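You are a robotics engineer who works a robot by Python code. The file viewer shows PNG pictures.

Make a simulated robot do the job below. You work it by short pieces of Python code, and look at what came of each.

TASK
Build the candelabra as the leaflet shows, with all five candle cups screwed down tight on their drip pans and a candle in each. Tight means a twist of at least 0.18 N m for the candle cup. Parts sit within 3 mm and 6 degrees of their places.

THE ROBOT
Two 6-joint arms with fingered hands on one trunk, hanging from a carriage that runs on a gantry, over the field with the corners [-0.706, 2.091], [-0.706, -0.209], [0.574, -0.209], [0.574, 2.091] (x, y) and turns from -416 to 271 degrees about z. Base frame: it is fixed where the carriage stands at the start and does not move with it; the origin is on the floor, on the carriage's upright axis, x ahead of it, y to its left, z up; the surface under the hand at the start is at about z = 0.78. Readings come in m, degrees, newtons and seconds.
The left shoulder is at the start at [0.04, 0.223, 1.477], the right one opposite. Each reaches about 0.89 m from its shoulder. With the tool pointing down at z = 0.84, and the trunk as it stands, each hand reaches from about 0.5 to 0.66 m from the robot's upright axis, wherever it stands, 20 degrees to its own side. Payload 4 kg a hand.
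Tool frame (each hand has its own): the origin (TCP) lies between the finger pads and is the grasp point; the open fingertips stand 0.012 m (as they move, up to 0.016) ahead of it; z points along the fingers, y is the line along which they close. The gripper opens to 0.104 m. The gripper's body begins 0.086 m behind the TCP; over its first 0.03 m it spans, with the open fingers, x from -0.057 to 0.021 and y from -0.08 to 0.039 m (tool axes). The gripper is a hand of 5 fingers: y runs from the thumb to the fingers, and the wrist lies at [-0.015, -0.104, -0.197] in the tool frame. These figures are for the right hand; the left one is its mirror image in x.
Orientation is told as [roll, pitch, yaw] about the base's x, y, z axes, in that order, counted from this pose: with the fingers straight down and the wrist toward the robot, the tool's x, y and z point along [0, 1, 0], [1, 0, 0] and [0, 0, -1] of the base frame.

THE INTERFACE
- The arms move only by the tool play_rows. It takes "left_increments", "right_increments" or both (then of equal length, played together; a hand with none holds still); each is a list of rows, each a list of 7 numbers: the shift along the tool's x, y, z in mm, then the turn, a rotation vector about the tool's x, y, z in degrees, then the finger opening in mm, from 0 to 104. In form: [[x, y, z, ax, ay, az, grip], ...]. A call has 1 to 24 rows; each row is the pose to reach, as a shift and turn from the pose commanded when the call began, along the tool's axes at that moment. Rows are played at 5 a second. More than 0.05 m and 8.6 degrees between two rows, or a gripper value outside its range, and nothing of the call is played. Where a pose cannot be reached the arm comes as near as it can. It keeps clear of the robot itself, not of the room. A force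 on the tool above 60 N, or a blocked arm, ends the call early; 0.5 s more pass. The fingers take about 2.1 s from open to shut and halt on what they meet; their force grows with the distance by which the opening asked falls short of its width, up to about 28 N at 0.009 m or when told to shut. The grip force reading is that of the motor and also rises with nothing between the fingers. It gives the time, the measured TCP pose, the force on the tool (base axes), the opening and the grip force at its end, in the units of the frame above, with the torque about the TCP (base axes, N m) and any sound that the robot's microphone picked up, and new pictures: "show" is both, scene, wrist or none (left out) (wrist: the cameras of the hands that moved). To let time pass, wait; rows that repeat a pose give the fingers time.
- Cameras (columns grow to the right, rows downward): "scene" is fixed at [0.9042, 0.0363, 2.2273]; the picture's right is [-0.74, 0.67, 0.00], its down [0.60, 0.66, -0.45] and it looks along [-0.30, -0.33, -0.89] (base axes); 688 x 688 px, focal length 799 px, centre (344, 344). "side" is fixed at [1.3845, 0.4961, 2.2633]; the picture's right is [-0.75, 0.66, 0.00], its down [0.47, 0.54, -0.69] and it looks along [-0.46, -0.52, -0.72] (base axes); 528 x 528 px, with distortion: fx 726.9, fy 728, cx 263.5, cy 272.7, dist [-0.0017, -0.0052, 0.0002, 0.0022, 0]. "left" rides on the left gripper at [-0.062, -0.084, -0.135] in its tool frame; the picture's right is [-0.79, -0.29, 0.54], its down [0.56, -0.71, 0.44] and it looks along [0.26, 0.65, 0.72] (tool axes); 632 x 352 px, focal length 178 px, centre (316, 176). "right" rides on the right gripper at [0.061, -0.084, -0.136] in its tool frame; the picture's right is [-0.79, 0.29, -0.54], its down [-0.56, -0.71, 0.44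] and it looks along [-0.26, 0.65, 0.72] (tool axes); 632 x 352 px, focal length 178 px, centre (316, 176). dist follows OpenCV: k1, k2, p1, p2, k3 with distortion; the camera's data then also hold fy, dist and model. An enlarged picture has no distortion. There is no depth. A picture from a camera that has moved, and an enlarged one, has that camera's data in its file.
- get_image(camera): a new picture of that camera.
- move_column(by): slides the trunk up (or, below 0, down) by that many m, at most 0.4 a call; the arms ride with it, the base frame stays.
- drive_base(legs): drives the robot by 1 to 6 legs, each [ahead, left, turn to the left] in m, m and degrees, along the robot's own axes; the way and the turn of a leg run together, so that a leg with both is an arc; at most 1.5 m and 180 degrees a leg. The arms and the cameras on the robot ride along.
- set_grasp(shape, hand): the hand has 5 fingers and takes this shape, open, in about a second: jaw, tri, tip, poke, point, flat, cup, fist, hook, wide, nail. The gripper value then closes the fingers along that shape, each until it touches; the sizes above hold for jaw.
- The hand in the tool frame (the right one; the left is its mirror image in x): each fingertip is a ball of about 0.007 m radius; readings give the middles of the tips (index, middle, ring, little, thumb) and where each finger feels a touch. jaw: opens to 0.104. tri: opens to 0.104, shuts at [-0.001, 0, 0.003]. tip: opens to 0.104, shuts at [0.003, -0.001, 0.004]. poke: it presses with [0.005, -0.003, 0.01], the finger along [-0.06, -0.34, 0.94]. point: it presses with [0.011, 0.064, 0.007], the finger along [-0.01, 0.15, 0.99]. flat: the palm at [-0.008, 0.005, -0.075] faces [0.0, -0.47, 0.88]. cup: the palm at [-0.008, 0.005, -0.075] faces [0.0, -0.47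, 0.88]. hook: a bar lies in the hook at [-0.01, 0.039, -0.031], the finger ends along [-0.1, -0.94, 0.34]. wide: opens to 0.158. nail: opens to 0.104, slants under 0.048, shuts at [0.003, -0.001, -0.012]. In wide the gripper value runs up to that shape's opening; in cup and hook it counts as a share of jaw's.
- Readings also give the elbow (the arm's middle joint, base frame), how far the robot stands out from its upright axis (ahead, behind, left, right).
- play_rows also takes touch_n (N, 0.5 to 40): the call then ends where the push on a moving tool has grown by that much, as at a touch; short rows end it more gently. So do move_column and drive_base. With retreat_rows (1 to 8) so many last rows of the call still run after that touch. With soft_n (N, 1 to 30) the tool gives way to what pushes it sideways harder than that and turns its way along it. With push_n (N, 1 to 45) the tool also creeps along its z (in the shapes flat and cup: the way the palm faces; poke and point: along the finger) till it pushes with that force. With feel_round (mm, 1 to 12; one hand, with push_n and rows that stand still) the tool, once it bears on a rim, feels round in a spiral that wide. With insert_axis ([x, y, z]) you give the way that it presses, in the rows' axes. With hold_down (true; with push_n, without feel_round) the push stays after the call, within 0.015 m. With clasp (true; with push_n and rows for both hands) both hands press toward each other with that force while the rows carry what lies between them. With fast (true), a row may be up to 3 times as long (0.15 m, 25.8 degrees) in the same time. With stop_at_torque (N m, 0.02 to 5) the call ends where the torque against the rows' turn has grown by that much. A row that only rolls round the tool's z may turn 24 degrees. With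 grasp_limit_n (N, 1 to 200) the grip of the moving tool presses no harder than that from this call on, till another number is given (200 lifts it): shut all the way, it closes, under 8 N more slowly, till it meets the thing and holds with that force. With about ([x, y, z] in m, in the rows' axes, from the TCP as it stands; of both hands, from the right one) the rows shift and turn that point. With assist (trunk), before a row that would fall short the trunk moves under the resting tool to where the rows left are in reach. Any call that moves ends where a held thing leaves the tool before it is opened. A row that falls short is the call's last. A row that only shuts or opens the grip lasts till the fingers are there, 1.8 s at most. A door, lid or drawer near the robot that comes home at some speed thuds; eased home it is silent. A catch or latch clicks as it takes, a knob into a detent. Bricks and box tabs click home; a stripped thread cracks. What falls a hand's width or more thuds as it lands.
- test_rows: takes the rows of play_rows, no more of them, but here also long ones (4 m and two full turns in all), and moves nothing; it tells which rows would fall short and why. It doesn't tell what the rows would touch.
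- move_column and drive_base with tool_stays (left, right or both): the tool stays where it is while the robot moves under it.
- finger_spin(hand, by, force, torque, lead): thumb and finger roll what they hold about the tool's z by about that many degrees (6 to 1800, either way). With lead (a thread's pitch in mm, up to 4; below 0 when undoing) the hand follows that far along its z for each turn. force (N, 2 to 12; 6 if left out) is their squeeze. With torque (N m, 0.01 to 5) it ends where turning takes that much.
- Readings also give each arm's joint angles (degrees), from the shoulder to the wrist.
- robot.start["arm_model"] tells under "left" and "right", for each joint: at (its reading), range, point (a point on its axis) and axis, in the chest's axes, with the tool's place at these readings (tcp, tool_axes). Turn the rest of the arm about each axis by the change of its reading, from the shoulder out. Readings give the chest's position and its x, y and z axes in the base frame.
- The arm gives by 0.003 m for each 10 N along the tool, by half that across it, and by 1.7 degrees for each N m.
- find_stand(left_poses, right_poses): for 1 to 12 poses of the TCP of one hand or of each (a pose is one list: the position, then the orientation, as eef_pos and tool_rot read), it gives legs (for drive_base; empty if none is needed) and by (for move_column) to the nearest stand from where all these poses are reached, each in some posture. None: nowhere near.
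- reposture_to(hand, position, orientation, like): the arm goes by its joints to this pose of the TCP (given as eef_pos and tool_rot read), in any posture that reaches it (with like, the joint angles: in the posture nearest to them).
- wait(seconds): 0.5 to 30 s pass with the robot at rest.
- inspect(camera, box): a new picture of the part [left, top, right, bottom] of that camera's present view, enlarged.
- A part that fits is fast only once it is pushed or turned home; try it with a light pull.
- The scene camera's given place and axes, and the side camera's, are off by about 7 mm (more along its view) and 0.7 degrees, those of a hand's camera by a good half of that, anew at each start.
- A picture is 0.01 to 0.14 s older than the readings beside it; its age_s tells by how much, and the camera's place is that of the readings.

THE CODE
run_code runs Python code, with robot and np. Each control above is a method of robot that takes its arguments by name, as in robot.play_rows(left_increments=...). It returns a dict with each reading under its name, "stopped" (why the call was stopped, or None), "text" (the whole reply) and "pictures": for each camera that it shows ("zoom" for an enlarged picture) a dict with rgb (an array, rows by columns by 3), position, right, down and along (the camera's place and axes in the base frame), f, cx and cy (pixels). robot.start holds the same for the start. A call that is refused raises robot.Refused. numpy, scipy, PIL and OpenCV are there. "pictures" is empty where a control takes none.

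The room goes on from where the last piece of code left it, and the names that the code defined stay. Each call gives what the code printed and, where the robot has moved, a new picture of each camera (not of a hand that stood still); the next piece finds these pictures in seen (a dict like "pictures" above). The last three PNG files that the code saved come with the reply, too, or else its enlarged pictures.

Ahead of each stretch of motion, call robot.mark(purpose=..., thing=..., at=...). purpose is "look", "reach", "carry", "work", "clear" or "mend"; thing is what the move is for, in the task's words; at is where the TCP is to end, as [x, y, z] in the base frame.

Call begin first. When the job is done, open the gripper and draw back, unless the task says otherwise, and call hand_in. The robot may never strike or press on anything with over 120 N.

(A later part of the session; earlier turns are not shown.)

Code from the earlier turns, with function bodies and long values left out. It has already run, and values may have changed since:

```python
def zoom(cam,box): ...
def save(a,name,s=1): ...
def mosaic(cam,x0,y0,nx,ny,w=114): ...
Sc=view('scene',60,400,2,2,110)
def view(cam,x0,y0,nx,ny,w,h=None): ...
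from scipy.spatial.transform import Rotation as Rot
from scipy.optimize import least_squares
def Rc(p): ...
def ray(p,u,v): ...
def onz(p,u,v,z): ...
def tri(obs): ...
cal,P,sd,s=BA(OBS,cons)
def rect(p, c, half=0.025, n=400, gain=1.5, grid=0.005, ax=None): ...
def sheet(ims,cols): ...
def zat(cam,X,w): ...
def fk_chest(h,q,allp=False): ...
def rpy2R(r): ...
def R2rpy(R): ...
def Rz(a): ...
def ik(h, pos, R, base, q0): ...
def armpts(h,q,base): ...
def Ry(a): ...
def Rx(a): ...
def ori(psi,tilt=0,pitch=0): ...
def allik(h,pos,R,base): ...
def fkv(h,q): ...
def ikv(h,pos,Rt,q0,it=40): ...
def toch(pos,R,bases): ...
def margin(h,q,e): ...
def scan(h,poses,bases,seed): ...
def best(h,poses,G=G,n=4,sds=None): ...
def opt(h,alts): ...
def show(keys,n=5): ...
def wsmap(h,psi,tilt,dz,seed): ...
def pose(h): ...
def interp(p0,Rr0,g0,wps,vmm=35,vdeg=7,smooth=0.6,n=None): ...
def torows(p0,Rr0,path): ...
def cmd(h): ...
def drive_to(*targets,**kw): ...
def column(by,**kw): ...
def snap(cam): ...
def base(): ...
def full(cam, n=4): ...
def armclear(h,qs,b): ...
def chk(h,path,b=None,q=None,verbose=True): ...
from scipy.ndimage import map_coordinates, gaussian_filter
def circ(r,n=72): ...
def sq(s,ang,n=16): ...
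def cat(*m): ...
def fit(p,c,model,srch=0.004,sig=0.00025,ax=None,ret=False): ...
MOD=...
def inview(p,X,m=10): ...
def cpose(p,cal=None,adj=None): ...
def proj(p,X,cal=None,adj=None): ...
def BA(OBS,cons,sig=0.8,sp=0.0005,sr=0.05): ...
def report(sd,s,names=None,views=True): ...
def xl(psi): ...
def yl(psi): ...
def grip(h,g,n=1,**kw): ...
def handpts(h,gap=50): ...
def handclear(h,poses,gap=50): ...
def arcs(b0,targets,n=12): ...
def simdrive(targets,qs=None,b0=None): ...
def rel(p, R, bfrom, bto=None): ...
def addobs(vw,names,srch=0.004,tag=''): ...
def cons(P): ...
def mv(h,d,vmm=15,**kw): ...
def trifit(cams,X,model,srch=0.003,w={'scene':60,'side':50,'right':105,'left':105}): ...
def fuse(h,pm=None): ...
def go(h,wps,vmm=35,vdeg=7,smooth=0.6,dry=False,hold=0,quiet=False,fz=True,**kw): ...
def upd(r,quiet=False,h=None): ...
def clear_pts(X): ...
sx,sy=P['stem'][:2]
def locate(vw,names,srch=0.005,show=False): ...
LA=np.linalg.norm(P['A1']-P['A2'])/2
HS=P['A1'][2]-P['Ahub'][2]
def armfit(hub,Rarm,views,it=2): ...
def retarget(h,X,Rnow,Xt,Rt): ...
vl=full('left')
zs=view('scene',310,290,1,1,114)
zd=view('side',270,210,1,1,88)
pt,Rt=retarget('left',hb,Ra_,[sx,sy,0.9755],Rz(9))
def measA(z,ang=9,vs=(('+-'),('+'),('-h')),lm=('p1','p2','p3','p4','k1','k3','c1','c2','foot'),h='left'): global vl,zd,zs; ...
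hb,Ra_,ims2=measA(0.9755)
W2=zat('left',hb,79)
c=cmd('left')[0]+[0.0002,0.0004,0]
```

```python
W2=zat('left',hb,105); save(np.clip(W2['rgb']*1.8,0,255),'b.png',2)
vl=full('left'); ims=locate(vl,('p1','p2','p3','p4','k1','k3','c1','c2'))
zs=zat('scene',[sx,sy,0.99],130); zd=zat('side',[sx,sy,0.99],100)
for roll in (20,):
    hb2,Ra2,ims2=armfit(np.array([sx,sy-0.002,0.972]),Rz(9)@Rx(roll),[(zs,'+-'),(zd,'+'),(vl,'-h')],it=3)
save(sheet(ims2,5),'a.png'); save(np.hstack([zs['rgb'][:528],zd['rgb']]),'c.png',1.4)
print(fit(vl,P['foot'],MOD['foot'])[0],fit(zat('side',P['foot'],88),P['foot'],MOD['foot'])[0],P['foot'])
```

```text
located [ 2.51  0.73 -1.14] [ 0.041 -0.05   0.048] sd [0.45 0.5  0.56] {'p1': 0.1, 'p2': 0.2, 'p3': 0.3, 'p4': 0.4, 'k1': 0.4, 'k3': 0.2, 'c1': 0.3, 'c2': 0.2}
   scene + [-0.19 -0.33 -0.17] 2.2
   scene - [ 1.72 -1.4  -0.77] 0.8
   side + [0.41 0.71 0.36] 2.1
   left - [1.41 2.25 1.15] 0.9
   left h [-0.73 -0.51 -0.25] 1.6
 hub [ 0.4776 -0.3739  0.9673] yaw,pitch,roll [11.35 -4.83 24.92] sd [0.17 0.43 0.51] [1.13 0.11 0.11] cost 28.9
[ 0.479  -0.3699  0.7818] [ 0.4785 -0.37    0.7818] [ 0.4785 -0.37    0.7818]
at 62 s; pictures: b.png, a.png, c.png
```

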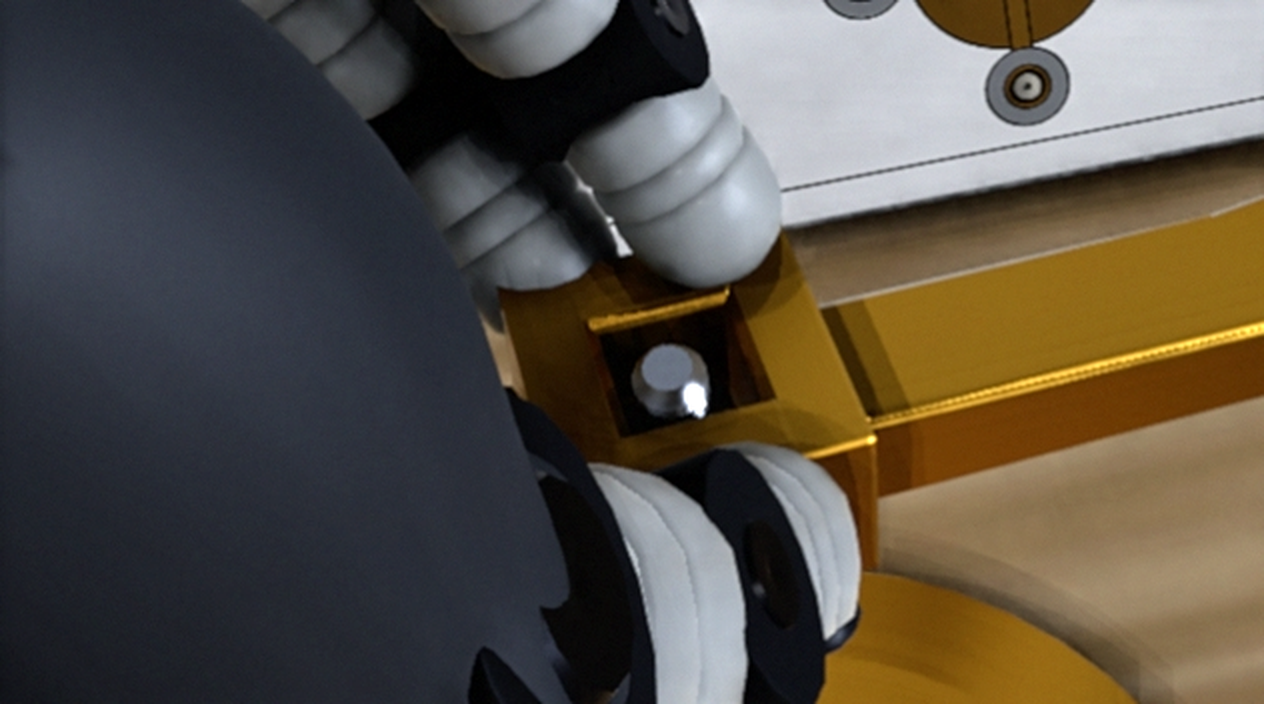

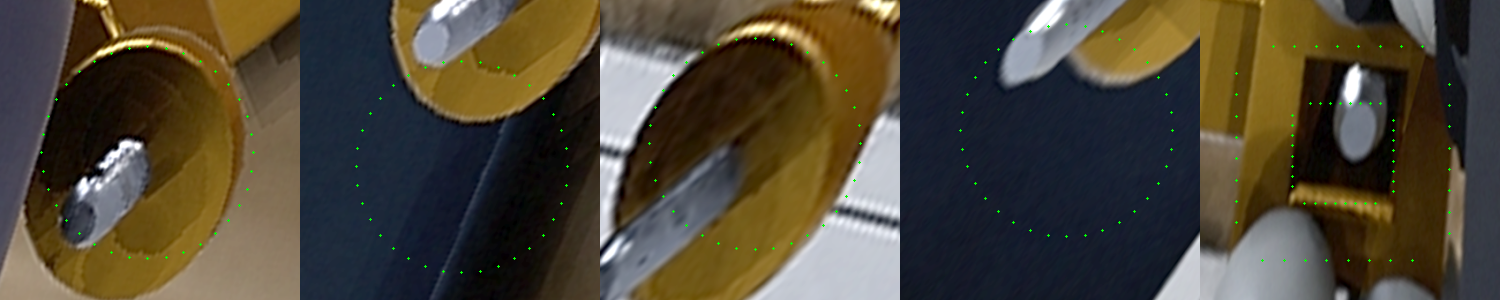

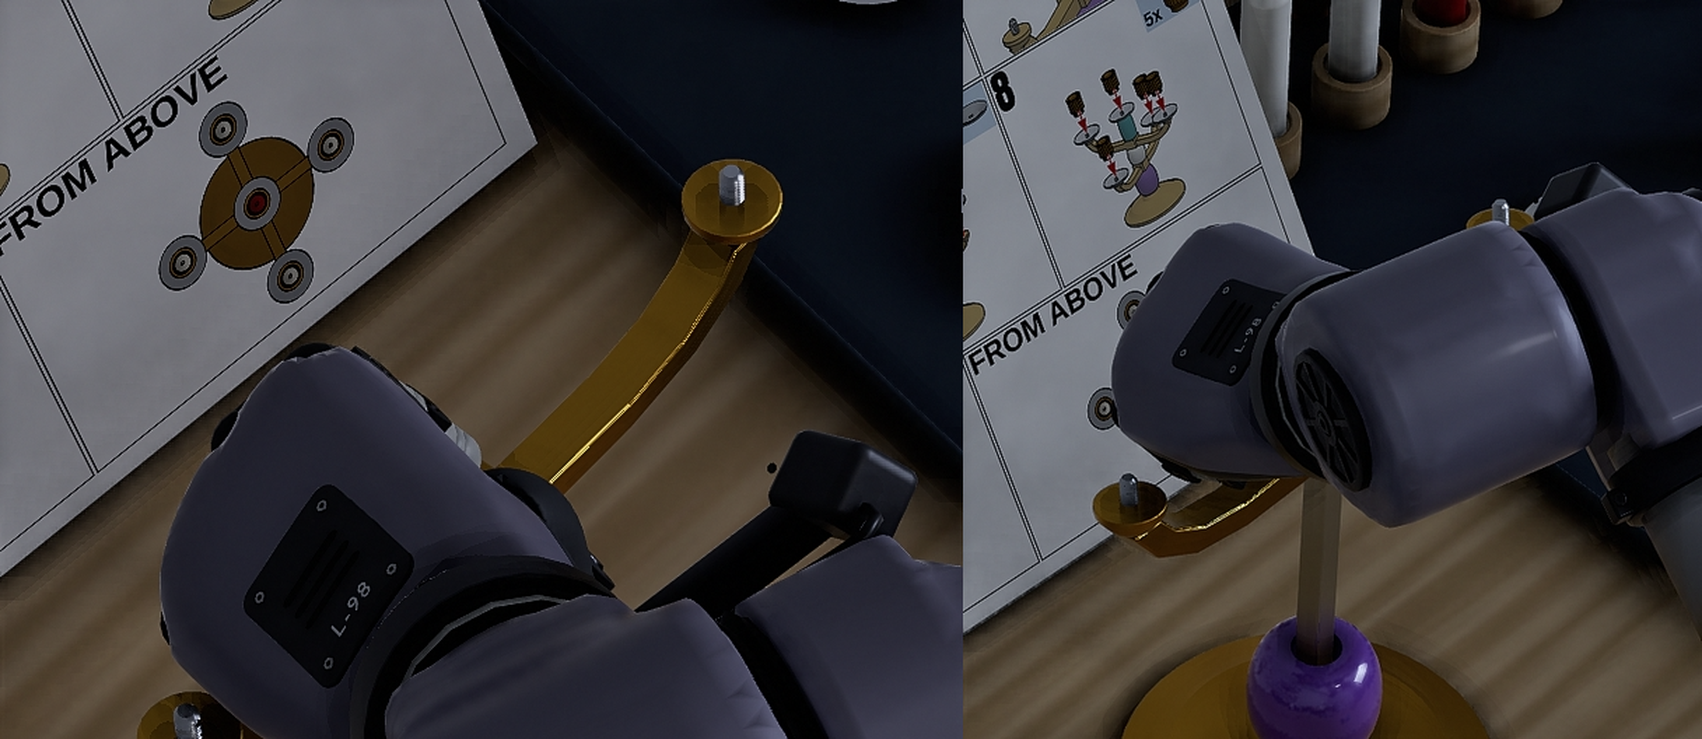

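```python
W2['vid']=vl['vid']
def armseed(obs,hub,Rarm):
    loc={'+':np.array([LA,0,HS]),'-':np.array([-LA,0,HS]),'h':np.zeros(3)}
    def f(x):
        r=list(x[3:5]/np.radians(20))
        for vw,f_,uv in obs: r+=list(proj(vw,x[:3]+Rarm@Rot.from_rotvec(x[3:]).as_matrix()@loc[f_])-uv)
        return r
    s=least_squares(f,np.r_[hub,0,0,0],x_scale=1e-3); R=Rarm@Rot.from_rotvec(s.x[3:]).as_matrix()
    print(s.x[:3],Rot.from_matrix(R).as_euler('ZYX',degrees=True),s.cost); return s.x[:3],R
hb2,Ra2=armseed([(zs,'-',np.array([732,197])/1.4),(zs,'+',np.array([188,735])/1.4),(zd,'+',np.array([167,500])/1.4),(W2,'h',np.array([679,364])/2)],np.array([sx,sy,0.972]),Rz(9))
hb2,Ra2,ims2=armfit(hb2,Ra2,[(zs,'+-'),(zd,'+'),(vl,'-h')],it=3)
save(sheet(ims2,5),'a.png')
print('bottom centre',hb2-Ra2[:,2]*0.014)
```

```text
[ 0.4778 -0.3719  0.9679] [ 6.7961 -5.5585 11.3287] 0.3540391812703954
   scene + [-0.07  0.05  0.  ] 3.1
   scene - [-0.11  0.36  0.05] 4.6
   side + [ 0.16 -0.12 -0.01] 3.7
   left - [ 0.03 -0.23 -0.03] 3.4
   left h [-0.09 -0.01 -0.01] 2.2
 hub [ 0.4776 -0.3731  0.9663] yaw,pitch,roll [ 6.94 -5.49  8.61] sd [0.17 0.36 0.42] [0.83 0.12 0.09] cost 1.9
bottom centre [ 0.4786 -0.3709  0.9526]
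at 62 s; pictures: a.png
```

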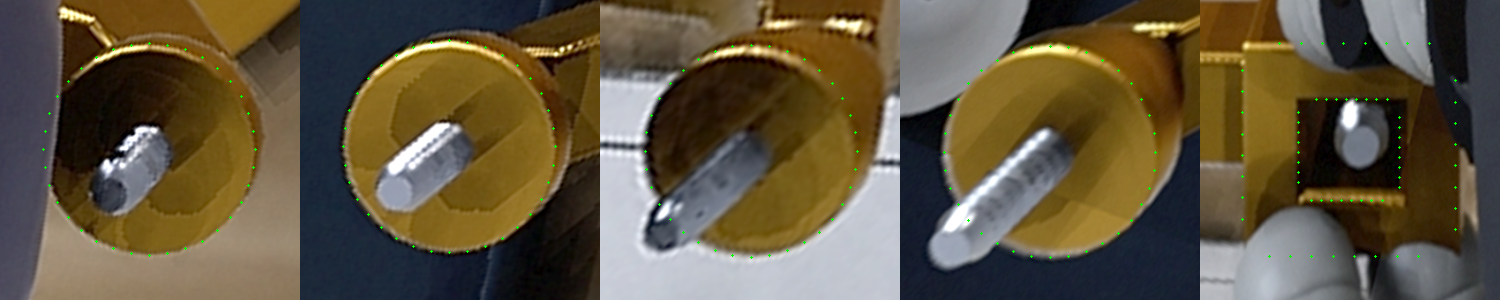

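```python
robot.mark(purpose='mend',thing='first arm',at=[sx,sy,0.866])
piv=hb2-Ra2[:,2]*0.010
pt,Rt=retarget('left',piv,Ra2@Rx(0.5),[sx,sy-0.0003,piv[2]-0.001],Rz(9)); print(piv,pt,R2rpy(Rt))
r=go('left',[(pt,Rt)],vmm=2,vdeg=2.5,fz=False,grasp_limit_n=10,hold=2)
hb,Ra_,ims2=measA(piv[2]+0.009); print(sx,sy)
W2=zat('left',hb,105); save(np.clip(W2['rgb']*1.8,0,255),'b.png',1.5); save(sheet(ims2,5),'a.png')
```

```text
[ 0.4783 -0.3715  0.9565] [ 0.4806 -0.3668  0.972 ] [-32.9425 -11.0273 -78.7467]
t 63.6 stop: None base [  0.272   0.249 -99.195   1.342]
  left [0.4786, -0.3673, 0.9717] [-33.2, -11.1, -78.8] F [-1.56, -4.02, -1.8] M [-0.03, 0.03, -0.02] gap 0.0175 9.6 q [5.9, 17.6, 0.0, 107.4, 24.3, -55.4, 33.9]
  extra {'left_touch': [[-0.0064, 0.0134, 0.0111], [0.0093, 0.0137, 0.0028], None, None, [-0.0003, -0.0103, 0.0032]], 'right_touch': [[0.0057, 0.0164, 0.0033], [-0.0081, 0.0148, 0.0054], None, None, [0.0007, -0.0133, 0.0029]]}
  cmd [ 0.4806 -0.3668  0.972 ]
 located [ 1.22  1.4  -0.5 ] [ 0.036 -0.05   0.005] sd [0.42 0.47 0.51] {'p1': 0.4, 'p2': 0.2, 'p3': 0.2, 'k1': 0.6, 'k3': 0.6, 'c1': 0.7, 'c2': 0.5, 'foot': 0.8}
   scene + [ 0.08  0.36 -0.  ] 2.4
   scene - [-0.24  0.19  0.  ] 4.4
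   side + [ 0.04 -0.63  0.  ] 3.4
   left - [ 0.14 -0.01 -0.  ] 2.9
   left h [-0.21 -0.13  0.  ] 2.4
 hub [ 0.4784 -0.3699  0.9648] yaw,pitch,roll [ 9.47  0.15 -0.22] sd [0.17 0.43 0.38] [0.92 0.15 0.09] cost 4.3
0.47872767653088205 -0.3697959000905852
at 64 s; pictures: scene, left, side, b.png, a.png
```

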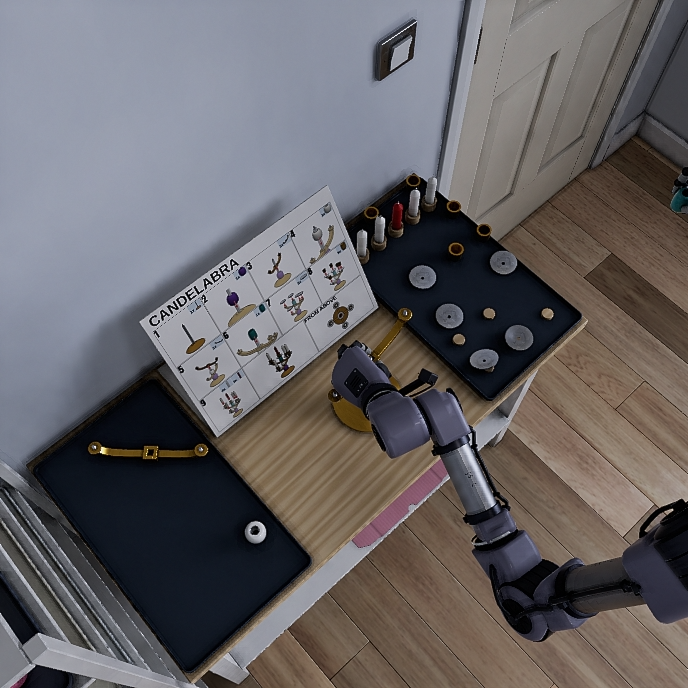

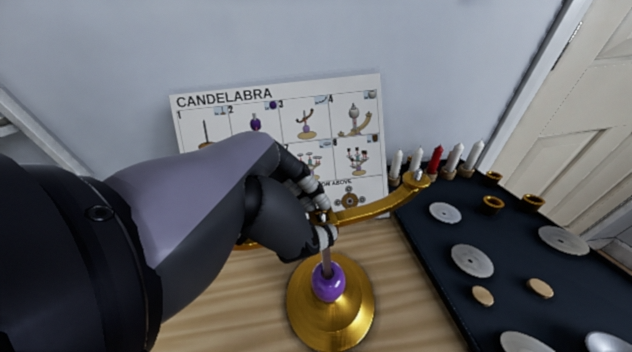

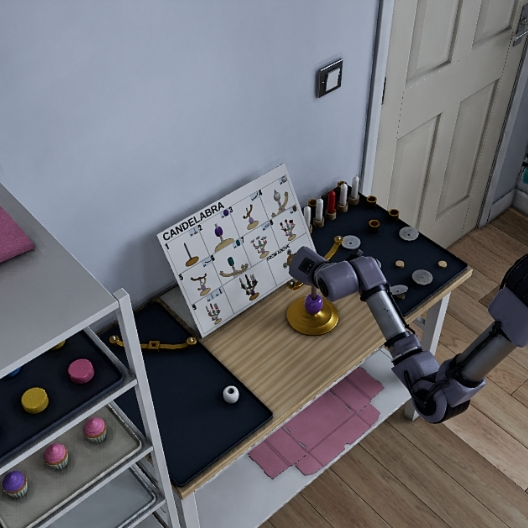

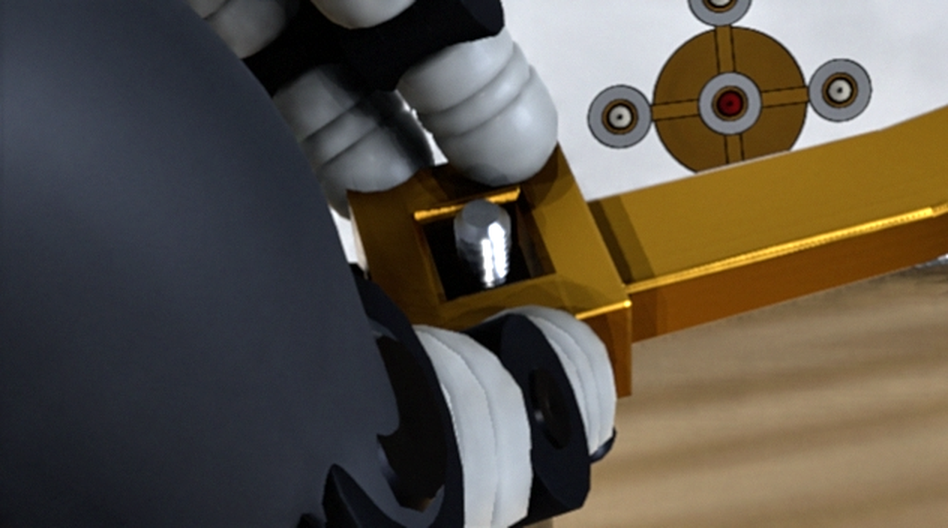

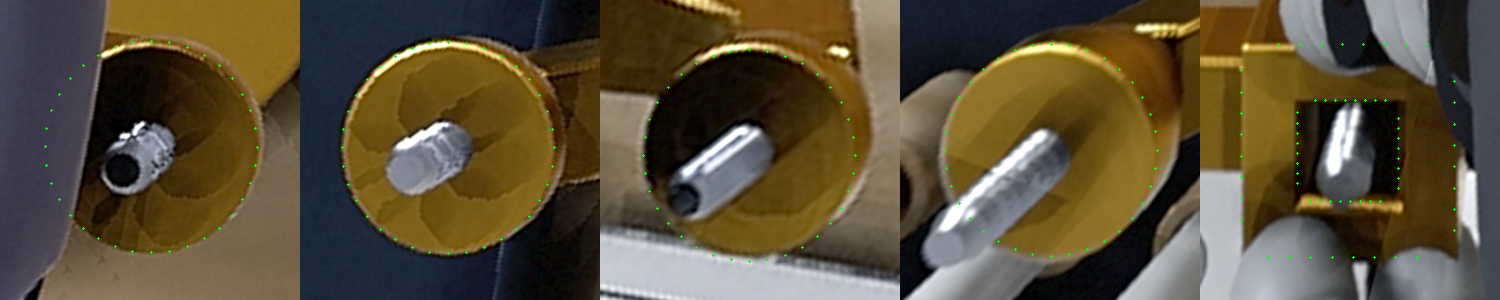

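```python
robot.mark(purpose='carry',thing='first arm',at=[sx,sy,0.871])
c=cmd('left')[0]+[-0.0004,-0.0011,0]
r=go('left',[(c+[0,0,-0.001],None,None,1),(c+[0,0,-0.012],None,None,3),(c+[0,0,-0.092],None,None,9),(c+[0,0,-0.105],None,None,2)],fz=False,touch_n=4)
save(zat('side',[sx,sy,0.88],140)['rgb'],'b.png')
W2=zat('left',pose('left')[0],105); save(np.clip(W2['rgb']*1.8,0,255),'a.png',1.5)
```

```text
t 69.5 stop: stopped in row 21 (left hand): the force on the tool changed by as much as was asked; the commanded pose now lies on the row's line, as far along as the tool got base [  0.272   0.249 -99.189   1.342]
  left [0.4796, -0.3671, 0.8742] [-33.1, -11.0, -78.8] F [-1.0, -2.6, -2.3] M [-0.03, 0.02, -0.01] gap 0.0177 9.8 q [4.6, 13.8, 0.0, 92.9, 26.7, -41.4, 24.5]
  extra {'left_touch': [[-0.0065, 0.0101, 0.0079], [0.0098, 0.0116, 0.0033], None, None, [-0.0008, -0.0122, 0.0029]], 'right_touch': [[0.0067, 0.0162, 0.003], [-0.0078, 0.0141, 0.0039], None, None, [0.0007, -0.0136, 0.0033]]}
  cmd [ 0.4802 -0.3679  0.8742]
at 69 s; pictures: scene, left, side, b.png, a.png
```

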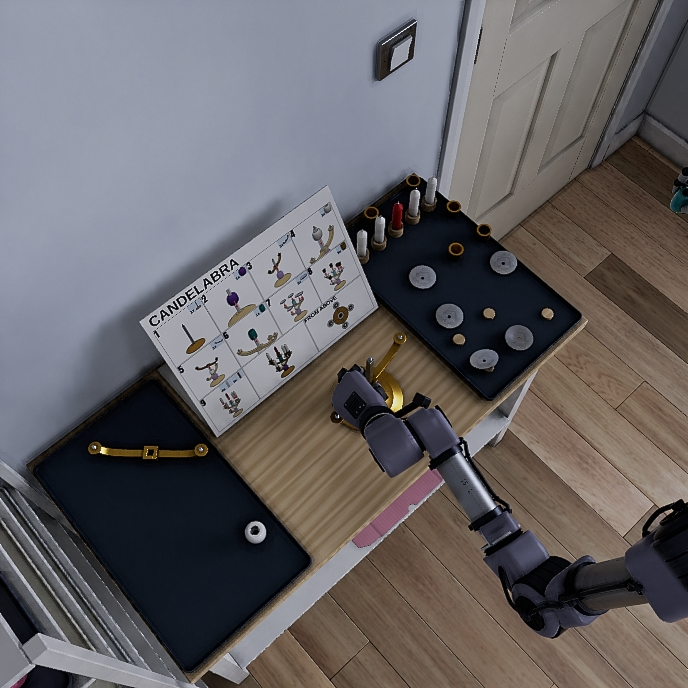

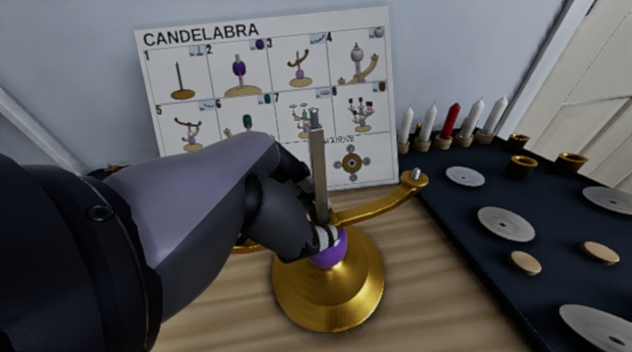

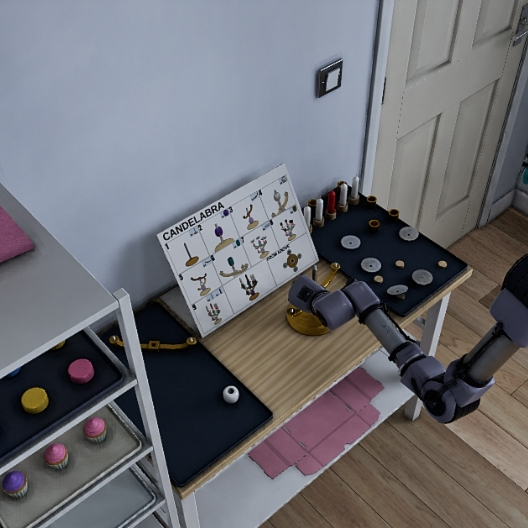

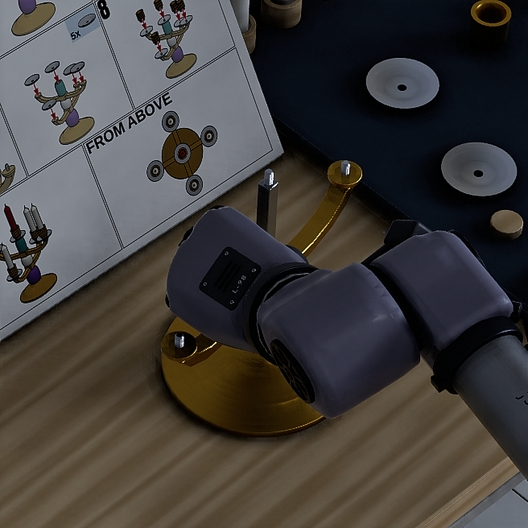

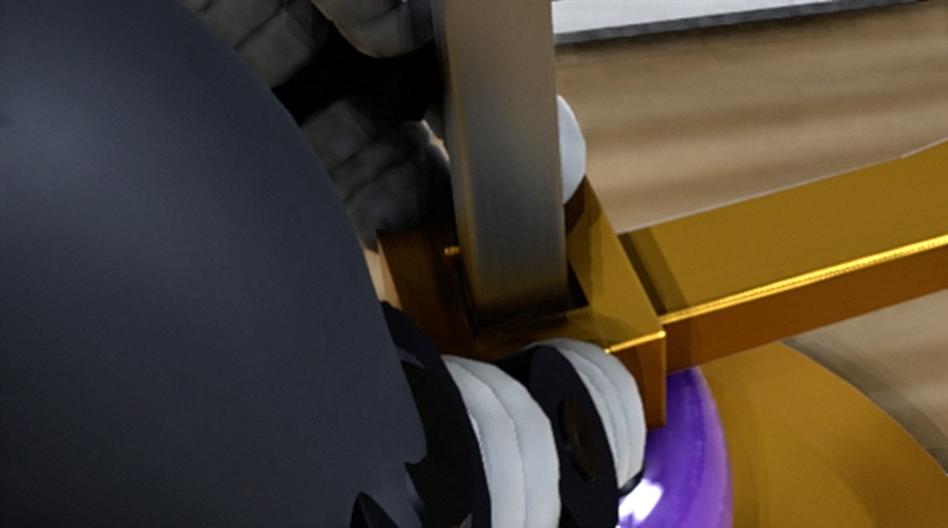

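```python
robot.mark(purpose='clear',thing='first arm',at=[0.52,-0.36,0.92])
r=grip('left',46)
Wh=P['white']; psW=-72
tg=np.array([Wh[0],Wh[1],0.8018])+0.001*xl(psW)
c=cmd('left')[0]
w=[(c+[0.022,0.003,0.036],None,50,18),(c+[0.075,0.012,0.075],ori(-78,-28),54,30),(tg+[-0.06,0,0.10],ori(psW,-25),58),(tg+[0,0,0.045],None,58,30),(tg,None,58,16)]
robot.mark(purpose='reach',thing='white bead',at=tg.tolist())
pth=go('left',w,dry=True)
zs=zat('scene',[sx,sy,0.885],130); zd=zat('side',[sx,sy,0.885],100)
hb,Ra_,ims2=armfit(np.array([sx,sy,0.864]),Rz(9),[(zs,'+-'),(zd,'+-')]); save(sheet(ims2,4),'a.png')
```

```text
t 71.1 stop: None base [  0.272   0.249 -99.189   1.342]
  left [0.4797, -0.367, 0.8741] [-33.2, -11.0, -78.7] F [-0.2, -0.62, -0.19] M [0.02, 0.02, 0.0] gap 0.0465 0.1 q [4.6, 13.8, 0.0, 92.9, 26.6, -41.4, 24.5]
  extra {'right_touch': [[0.007, 0.0166, 0.0036], [-0.0083, 0.0135, 0.0041], None, None, [0.0007, -0.0141, 0.0025]]}
  tips [[-0.0078, 0.0299, 0.0035], [0.01, 0.0304, 0.0039], [0.0259, -0.0072, -0.0564], [0.042, -0.0096, -0.0621], [0.0002, -0.0308, 0.0033]]
 chk 18 rows; margins [36, 38, 40, 43, 41, 41, 42, 44, 42, 37, 33, 31, 31, 32, 32, 32, 32, 32] q end [  8.  46.  56.  78. -38.  -7.] max step 10.0 elbow [0.7188 0.072  1.1081] wrist [ 0.8672 -0.181   0.9742]
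 arm clearance {'wall': 0.393, 'shelf': 0.141, 'leaf': 0.265, 'cand': 0.078, 'table': 0.107}
 hand {'wall': 0.291, 'shelf': 0.141, 'leaf': 0.127, 'cand': 0.0, 'table': 0.002}
   scene + [-0.01  0.06  0.  ] 2.3
   scene - [-0.05 -0.18 -0.  ] 3.8
   side + [-0.02 -0.06 -0.  ] 3.1
   side - [ 0.08 -0.22  0.  ] 4.2
 hub [ 0.4785 -0.3698  0.8671] yaw,pitch,roll [11.5  -0.05 -0.  ] sd [0.42 1.1  0.76] [3.   0.18 0.1 ] cost 0.1
at 71 s; pictures: scene, left, side, a.png
```

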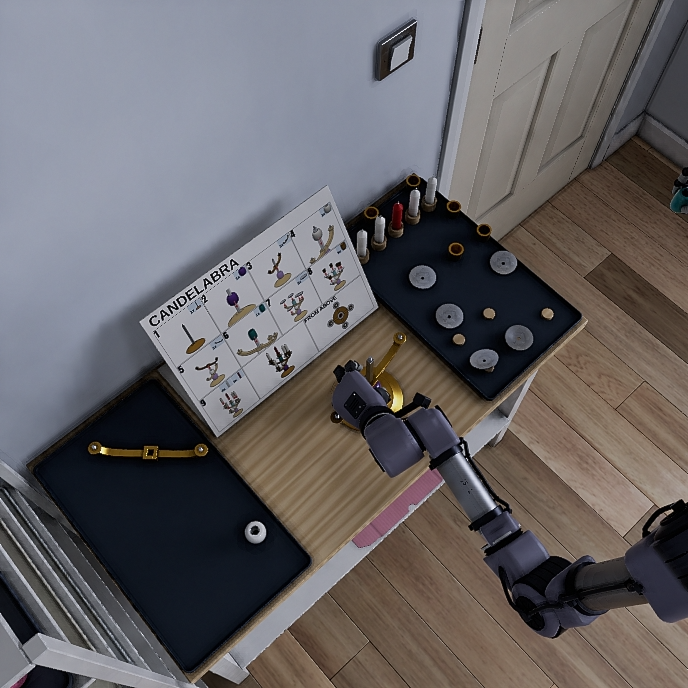

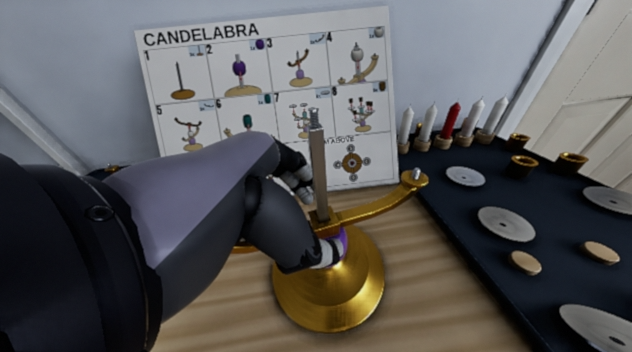

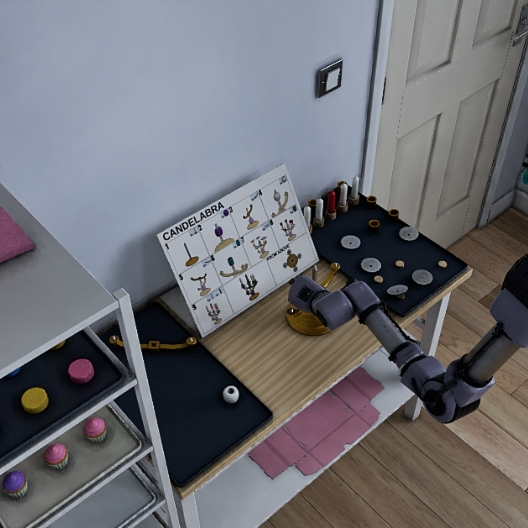

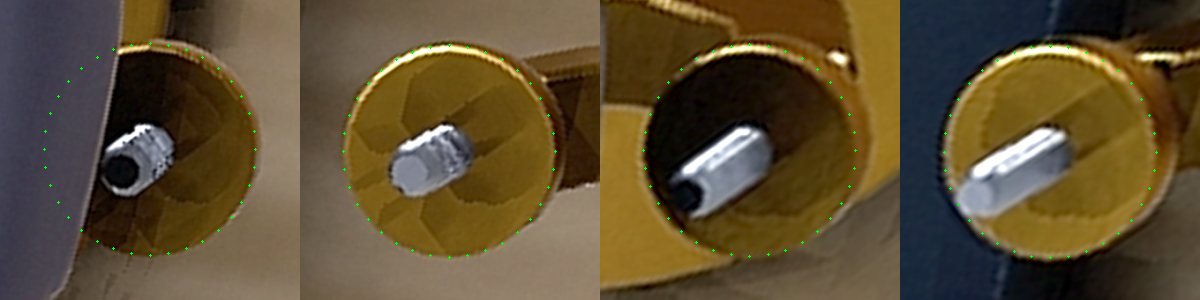

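```python
r=go('left',w)
vl=full('left'); W0=zat('left',tg,105)
X,vis,s=fit(W0,Wh,MOD['white']); print(X,Wh)
p,R=cmd('left'); print('bead in level frame',(X-pose('left')[0])@xl(psW),(X-pose('left')[0])@yl(psW))
save(vl['rgb'],'a.png',0.6); save(W0['rgb'],'b.png')
```

```text
t 75.0 stop: None base [  0.272   0.249 -99.189   1.342]
  left [0.8062, -0.309, 0.8011] [-25.0, -0.1, -72.1] F [-0.2, 0.2, -0.7] M [0.0, 0.02, -0.03] gap 0.0563 0.1 q [7.3, 45.8, 0.0, 56.6, 78.0, -37.5, -7.0]
  extra {'right_touch': [[0.0058, 0.0155, 0.0039], [-0.008, 0.0142, 0.0032], None, None, [0.0006, -0.0142, 0.0032]]}
  cmd [ 0.807  -0.3099  0.8016]
[ 0.8047 -0.3112  0.8121] [ 0.8063 -0.3105  0.8121]
bead in level frame -0.0020757232849540133 0.0016730739007474412
at 75 s; pictures: scene, left, side, a.png, b.png
```

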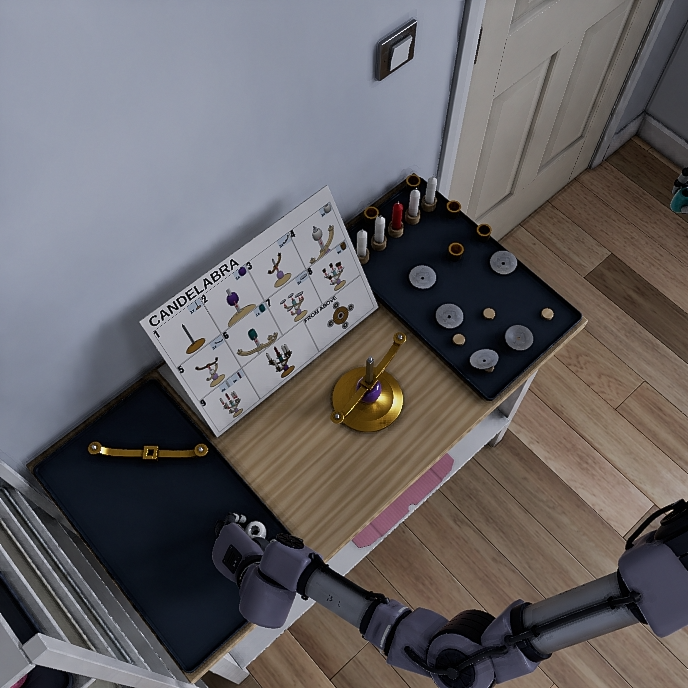

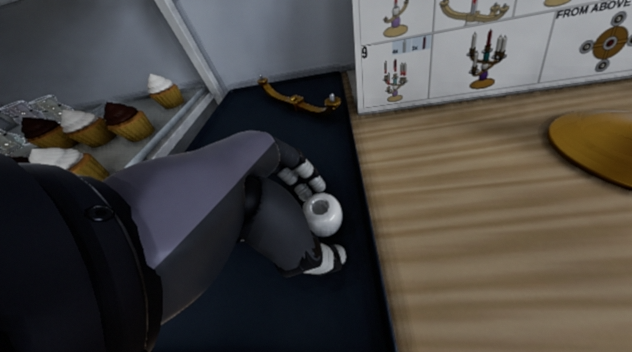

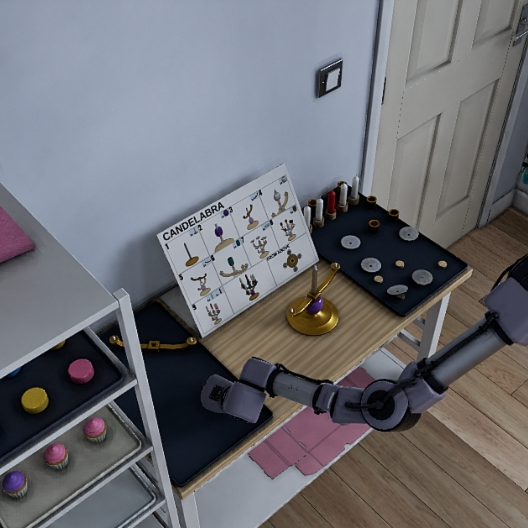

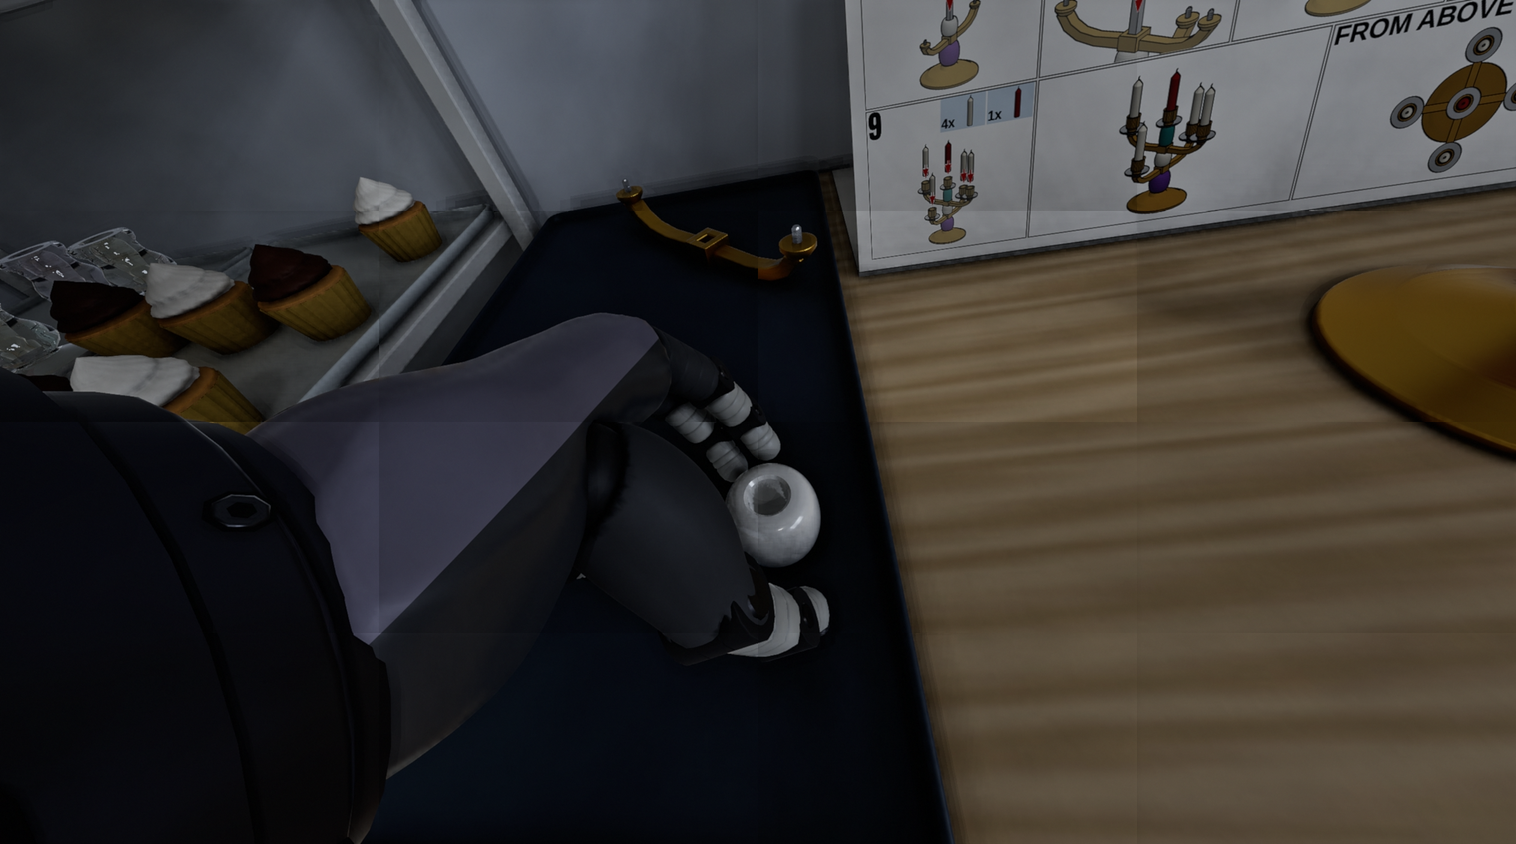

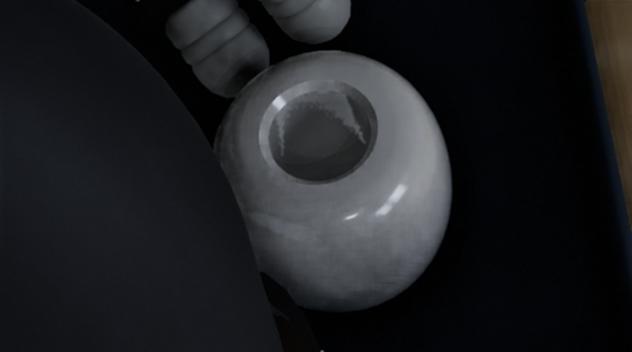

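```python
r=grip('left',22,grasp_limit_n=10)
W1=zat('left',tg,105); Z1=zat('scene',tg,50)
Xs,vis0,s=fit(Z1,Wh+[0,0,0.001],circ(.0089)); X1,vis1,s1=fit(W1,Wh+[0,0,0.001],circ(.0089)); print(Xs,X1,s,s1)
print([ (rr,round(fit(W1,X1,circ(rr),0.001)[2],2)) for rr in (.0085,.0087,.0089,.0091,.0093)])
cp,cR=cpose(W1); WHITE=dict(W=W1,Xc=cR.T@(X1-cp),pose=cmd('left'))
pg,Rg=cmd('left'); bT=Rg.T@(Xs-pg); print(bT,WHITE['Xc'])
robot.mark(purpose='carry',thing='white bead',at=[sx,sy,0.887])
Rp=Rz(-3)@Rg; pp_=np.array([sx,sy,1.008])-Rp@bT
w=[(pg+[0,0,0.03],None,None,18),(pg+[-0.12,-0.02,0.19],),(pp_+[0.04,0.005,0.015],Rp),(pp_,Rp,None,20)]
r=go('left',w)
vl=full('left'); locate(vl,('p1','p2','p3','p4','k1','k3','c1','c2','foot'))
def heldpos(h,vw,Xc,model,srch=0.003):
    W=zat(h,pose(h)[0],105); W['vid']=vw['vid']; cp,cR=cpose(W); X0=cp+cR@Xc
    X,vis,s=fit(W,X0,model,srch); print(' held',X,'in-hand shift',((X-X0)*1000).round(2),round(s,2)); return X,vis,W
X,vis,W2=heldpos('left',vl,WHITE['Xc'],circ(.0089)); print(sx,sy)
save(sheet([vis0,vis1,vis],3),'a.png'); save(np.vstack([W1['rgb'],W2['rgb']]),'b.png')
```

```text
t 76.3 stop: None base [  0.272   0.249 -99.189   1.342]
  left [0.8067, -0.3091, 0.8016] [-24.8, -0.1, -72.1] F [0.19, 0.06, 0.21] M [-0.01, -0.04, 0.0] gap 0.0338 6.9 q [7.2, 45.8, 0.0, 56.8, 77.7, -37.4, -6.7]
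  extra {'left_touch': [[-0.0062, 0.0188, 0.0033], [0.0083, 0.0169, 0.0038], None, None, [-0.0025, -0.0187, 0.0029]], 'right_touch': [[0.0075, 0.0159, 0.0037], [-0.0083, 0.0141, 0.0046], None, None, [0.0011, -0.0137, 0.0039]]}
  tips [[-0.0082, 0.0237, 0.003], [0.0099, 0.0226, 0.0033], [0.0264, -0.0073, -0.0591], [0.0425, -0.0094, -0.0648], [0.0008, -0.0241, 0.0026]]
[ 0.8066 -0.3105  0.8131] [ 0.8048 -0.3134  0.8131] 3.1247240228573694 3.383244545455745
[(0.0085, np.float64(3.03)), (0.0087, np.float64(3.3)), (0.0089, np.float64(3.39)), (0.0091, np.float64(3.25)), (0.0093, np.float64(2.55))]
[-0.0054  0.0004 -0.0102] [0.004  0.0268 0.1598]
t 80.1 stop: None base [  0.272   0.249 -99.189   1.342]
  left [0.4799, -0.3698, 0.9967] [-25.0, -0.1, -74.8] F [-1.1, -0.7, -0.5] M [0.0, 0.02, -0.01] gap 0.031 6.1 q [15.9, 12.9, 0.0, 107.0, 15.0, -78.6, 37.3]
  extra {'left_touch': [[-0.006, 0.0183, 0.0043], [0.0077, 0.0169, 0.0042], None, None, [-0.0018, -0.0186, 0.0027]], 'right_touch': [[0.0056, 0.0157, 0.0035], [-0.008, 0.0141, 0.0032], None, None, [0.0012, -0.0136, 0.0034]]}
  cmd [ 0.4793 -0.3694  0.9966]
 located [ 2.09 -0.18  0.43] [ 0.002 -0.014 -0.017] sd [0.39 0.4  0.4 ] {'p1': 0.2, 'p2': 0.1, 'p3': 0.2, 'p4': 0.4, 'k1': 0.2, 'k3': 0.3, 'c1': 0.2, 'c2': 0.2, 'foot': 0.9}
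 held [ 0.4782 -0.3727  1.0078] in-hand shift [-0.54  0.74  0.  ] 3.42
0.47872767653088205 -0.3697959000905852
at 80 s; pictures: scene, left, side, a.png, b.png
```

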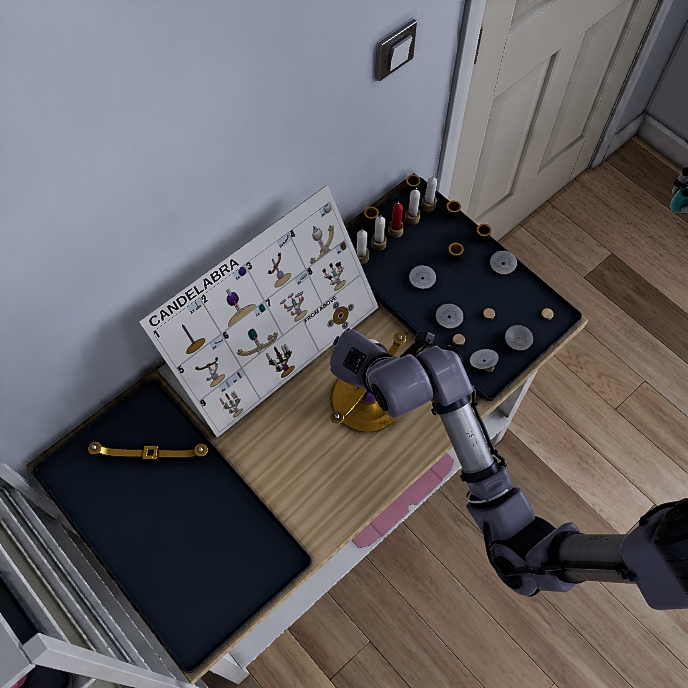

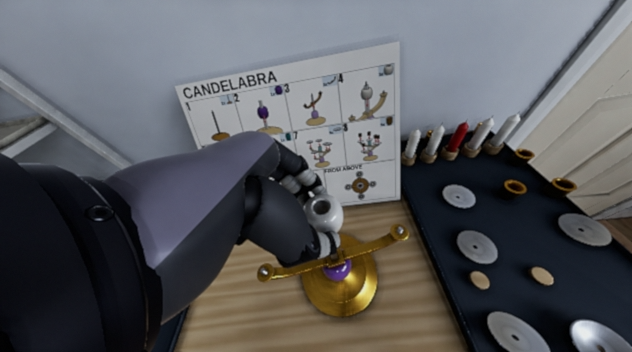

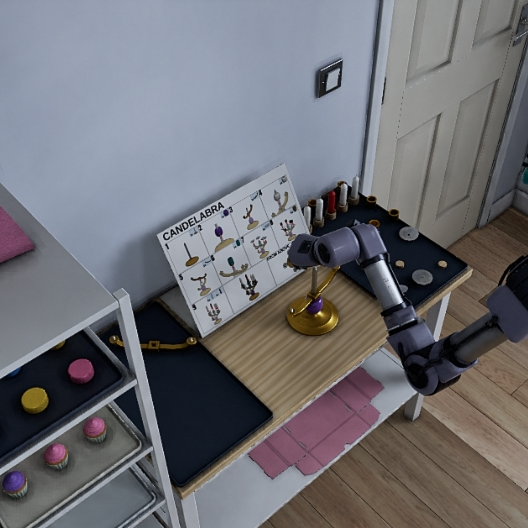

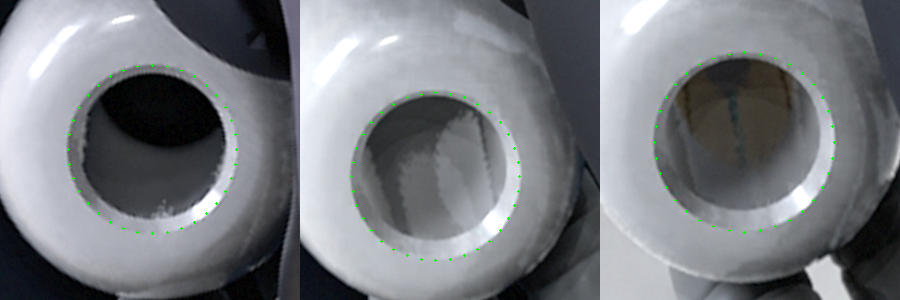

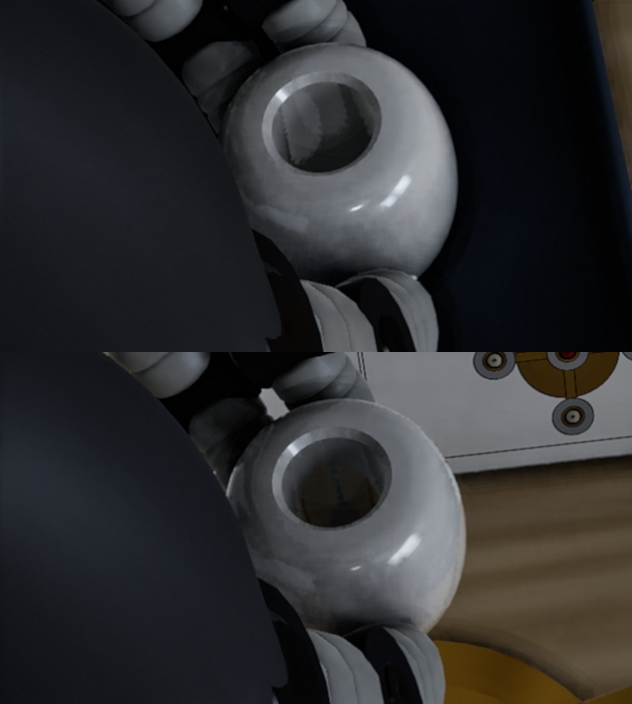

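```python
zd=zat('side',[sx,sy,0.98],44); zs=zat('scene',[sx,sy,0.99],57)
save(np.hstack([zs['rgb'][80:608],zd['rgb']]),'a.png')
def edgecirc(p,c,r,ax=None,w=0.0006,n=90,sel=None):
    # sub-pixel circle from strongest radial edges
    a,b=ax if ax is not None else (np.array([1.,0,0]),np.array([0,1.,0])); c=np.array(c,float)
    L=gaussian_filter(p['rgb'].astype(float),(0.8,0.8,0)); th=np.arange(n)*2*np.pi/n; rs=r+np.linspace(-w,w,41); pts=[];ws=[]
    for t in th:
        if sel is not None and not sel(np.degrees(t)): continue
        X=c+rs[:,None]*(np.cos(t)*a+np.sin(t)*b); uv=proj(p,X)-.5
        g=np.sqrt(sum(np.gradient(map_coordinates(L[...,k],[uv[:,1],uv[:,0]],order=3,prefilter=False))**2 for k in range(3))); j=np.argmax(g)
        if 2<j<38: pts.append([rs[j]*np.cos(t),rs[j]*np.sin(t)]); ws.append(min(g[j],3))
    pts=np.array(pts); ws=np.sqrt(ws)
    s=least_squares(lambda x:(np.linalg.norm(pts-x[:2],axis=1)-x[2])*ws/0.0001,[0,0,r],loss='cauchy',x_scale=1e-4)
    return c+s.x[0]*a+s.x[1]*b,s.x[2],len(pts)
print(edgecirc(Z1,Xs,.0089),edgecirc(Sc,Xs,.0089),edgecirc(W1,X1,.0089),edgecirc(W2,X,.0089))
print(cpose(W1)[0],cpose(W2)[0])
```

```text
(array([ 0.8066, -0.3105,  0.8131]), np.float64(0.008991066958816182), 78) (array([ 0.8063, -0.3107,  0.8131]), np.float64(0.008991430634551035), 78) (array([ 0.8048, -0.3131,  0.8131]), np.float64(0.009017453626872576), 82) (array([ 0.4781, -0.3725,  1.0078]), np.float64(0.008990077738744502), 77)
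[ 0.7845 -0.2311  0.9513] [ 0.4628 -0.2901  1.146 ]
at 80 s; pictures: a.png
```

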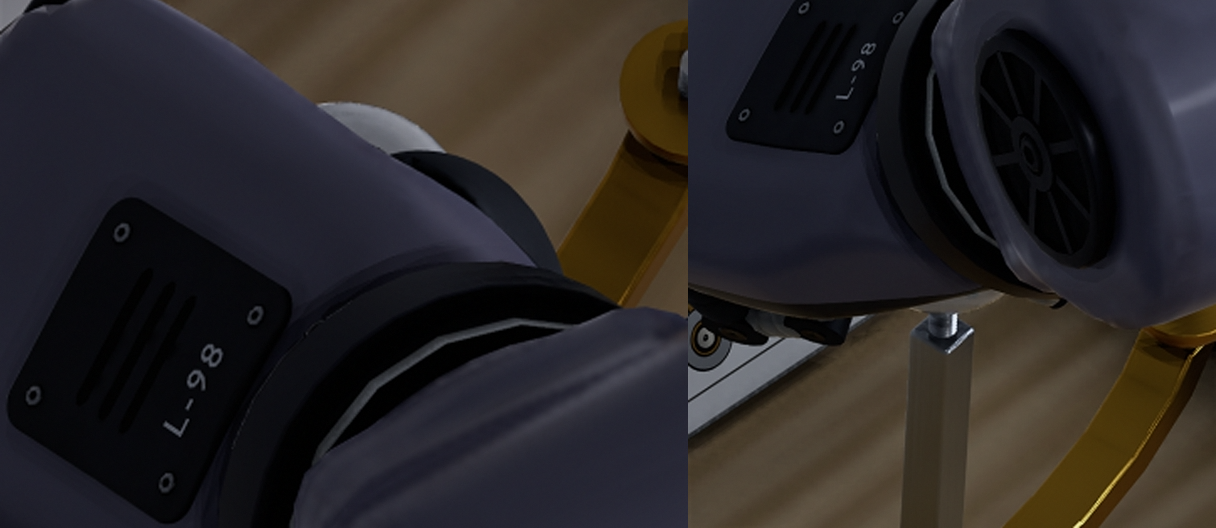

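```python
c=cmd('left')[0]+[0.0006,0.0026,0]
r=go('left',[(c+[0,0,-0.005],None,None,3),(c+[0,0,-0.014],None,None,5),(c+[0,0,-0.028],None,None,3),(c+[0,0,-0.102],None,None,9),(c+[0,0,-0.115],None,None,2)],fz=False,touch_n=3)
save(zat('side',[sx,sy,0.90],140)['rgb'],'b.png')
W2=zat('left',pose('left')[0],158); save(np.clip(W2['rgb']*1.5,0,255),'a.png',1.5)
```

```text
t 86.9 stop: stopped in row 10 (left hand): the force on the tool changed by as much as was asked; the commanded pose now lies on the row's line, as far along as the tool got base [  0.272   0.249 -99.189   1.342]
  left [0.4803, -0.3668, 0.8863] [-24.9, -0.2, -74.8] F [-0.5, -0.8, 0.5] M [-0.01, 0.0, -0.02] gap 0.0306 9.2 q [10.4, 10.4, 0.0, 94.1, 13.8, -60.8, 33.1]
  extra {'left_touch': [[-0.006, 0.0182, 0.004], [0.0082, 0.016, 0.0042], None, None, [-0.0019, -0.0176, 0.0028]], 'right_touch': [[0.006, 0.0156, 0.004], [-0.0086, 0.0135, 0.0053], None, None, [0.0007, -0.0137, 0.0035]]}
  cmd [ 0.4799 -0.3668  0.8863]
at 87 s; pictures: scene, left, side, b.png, a.png
```

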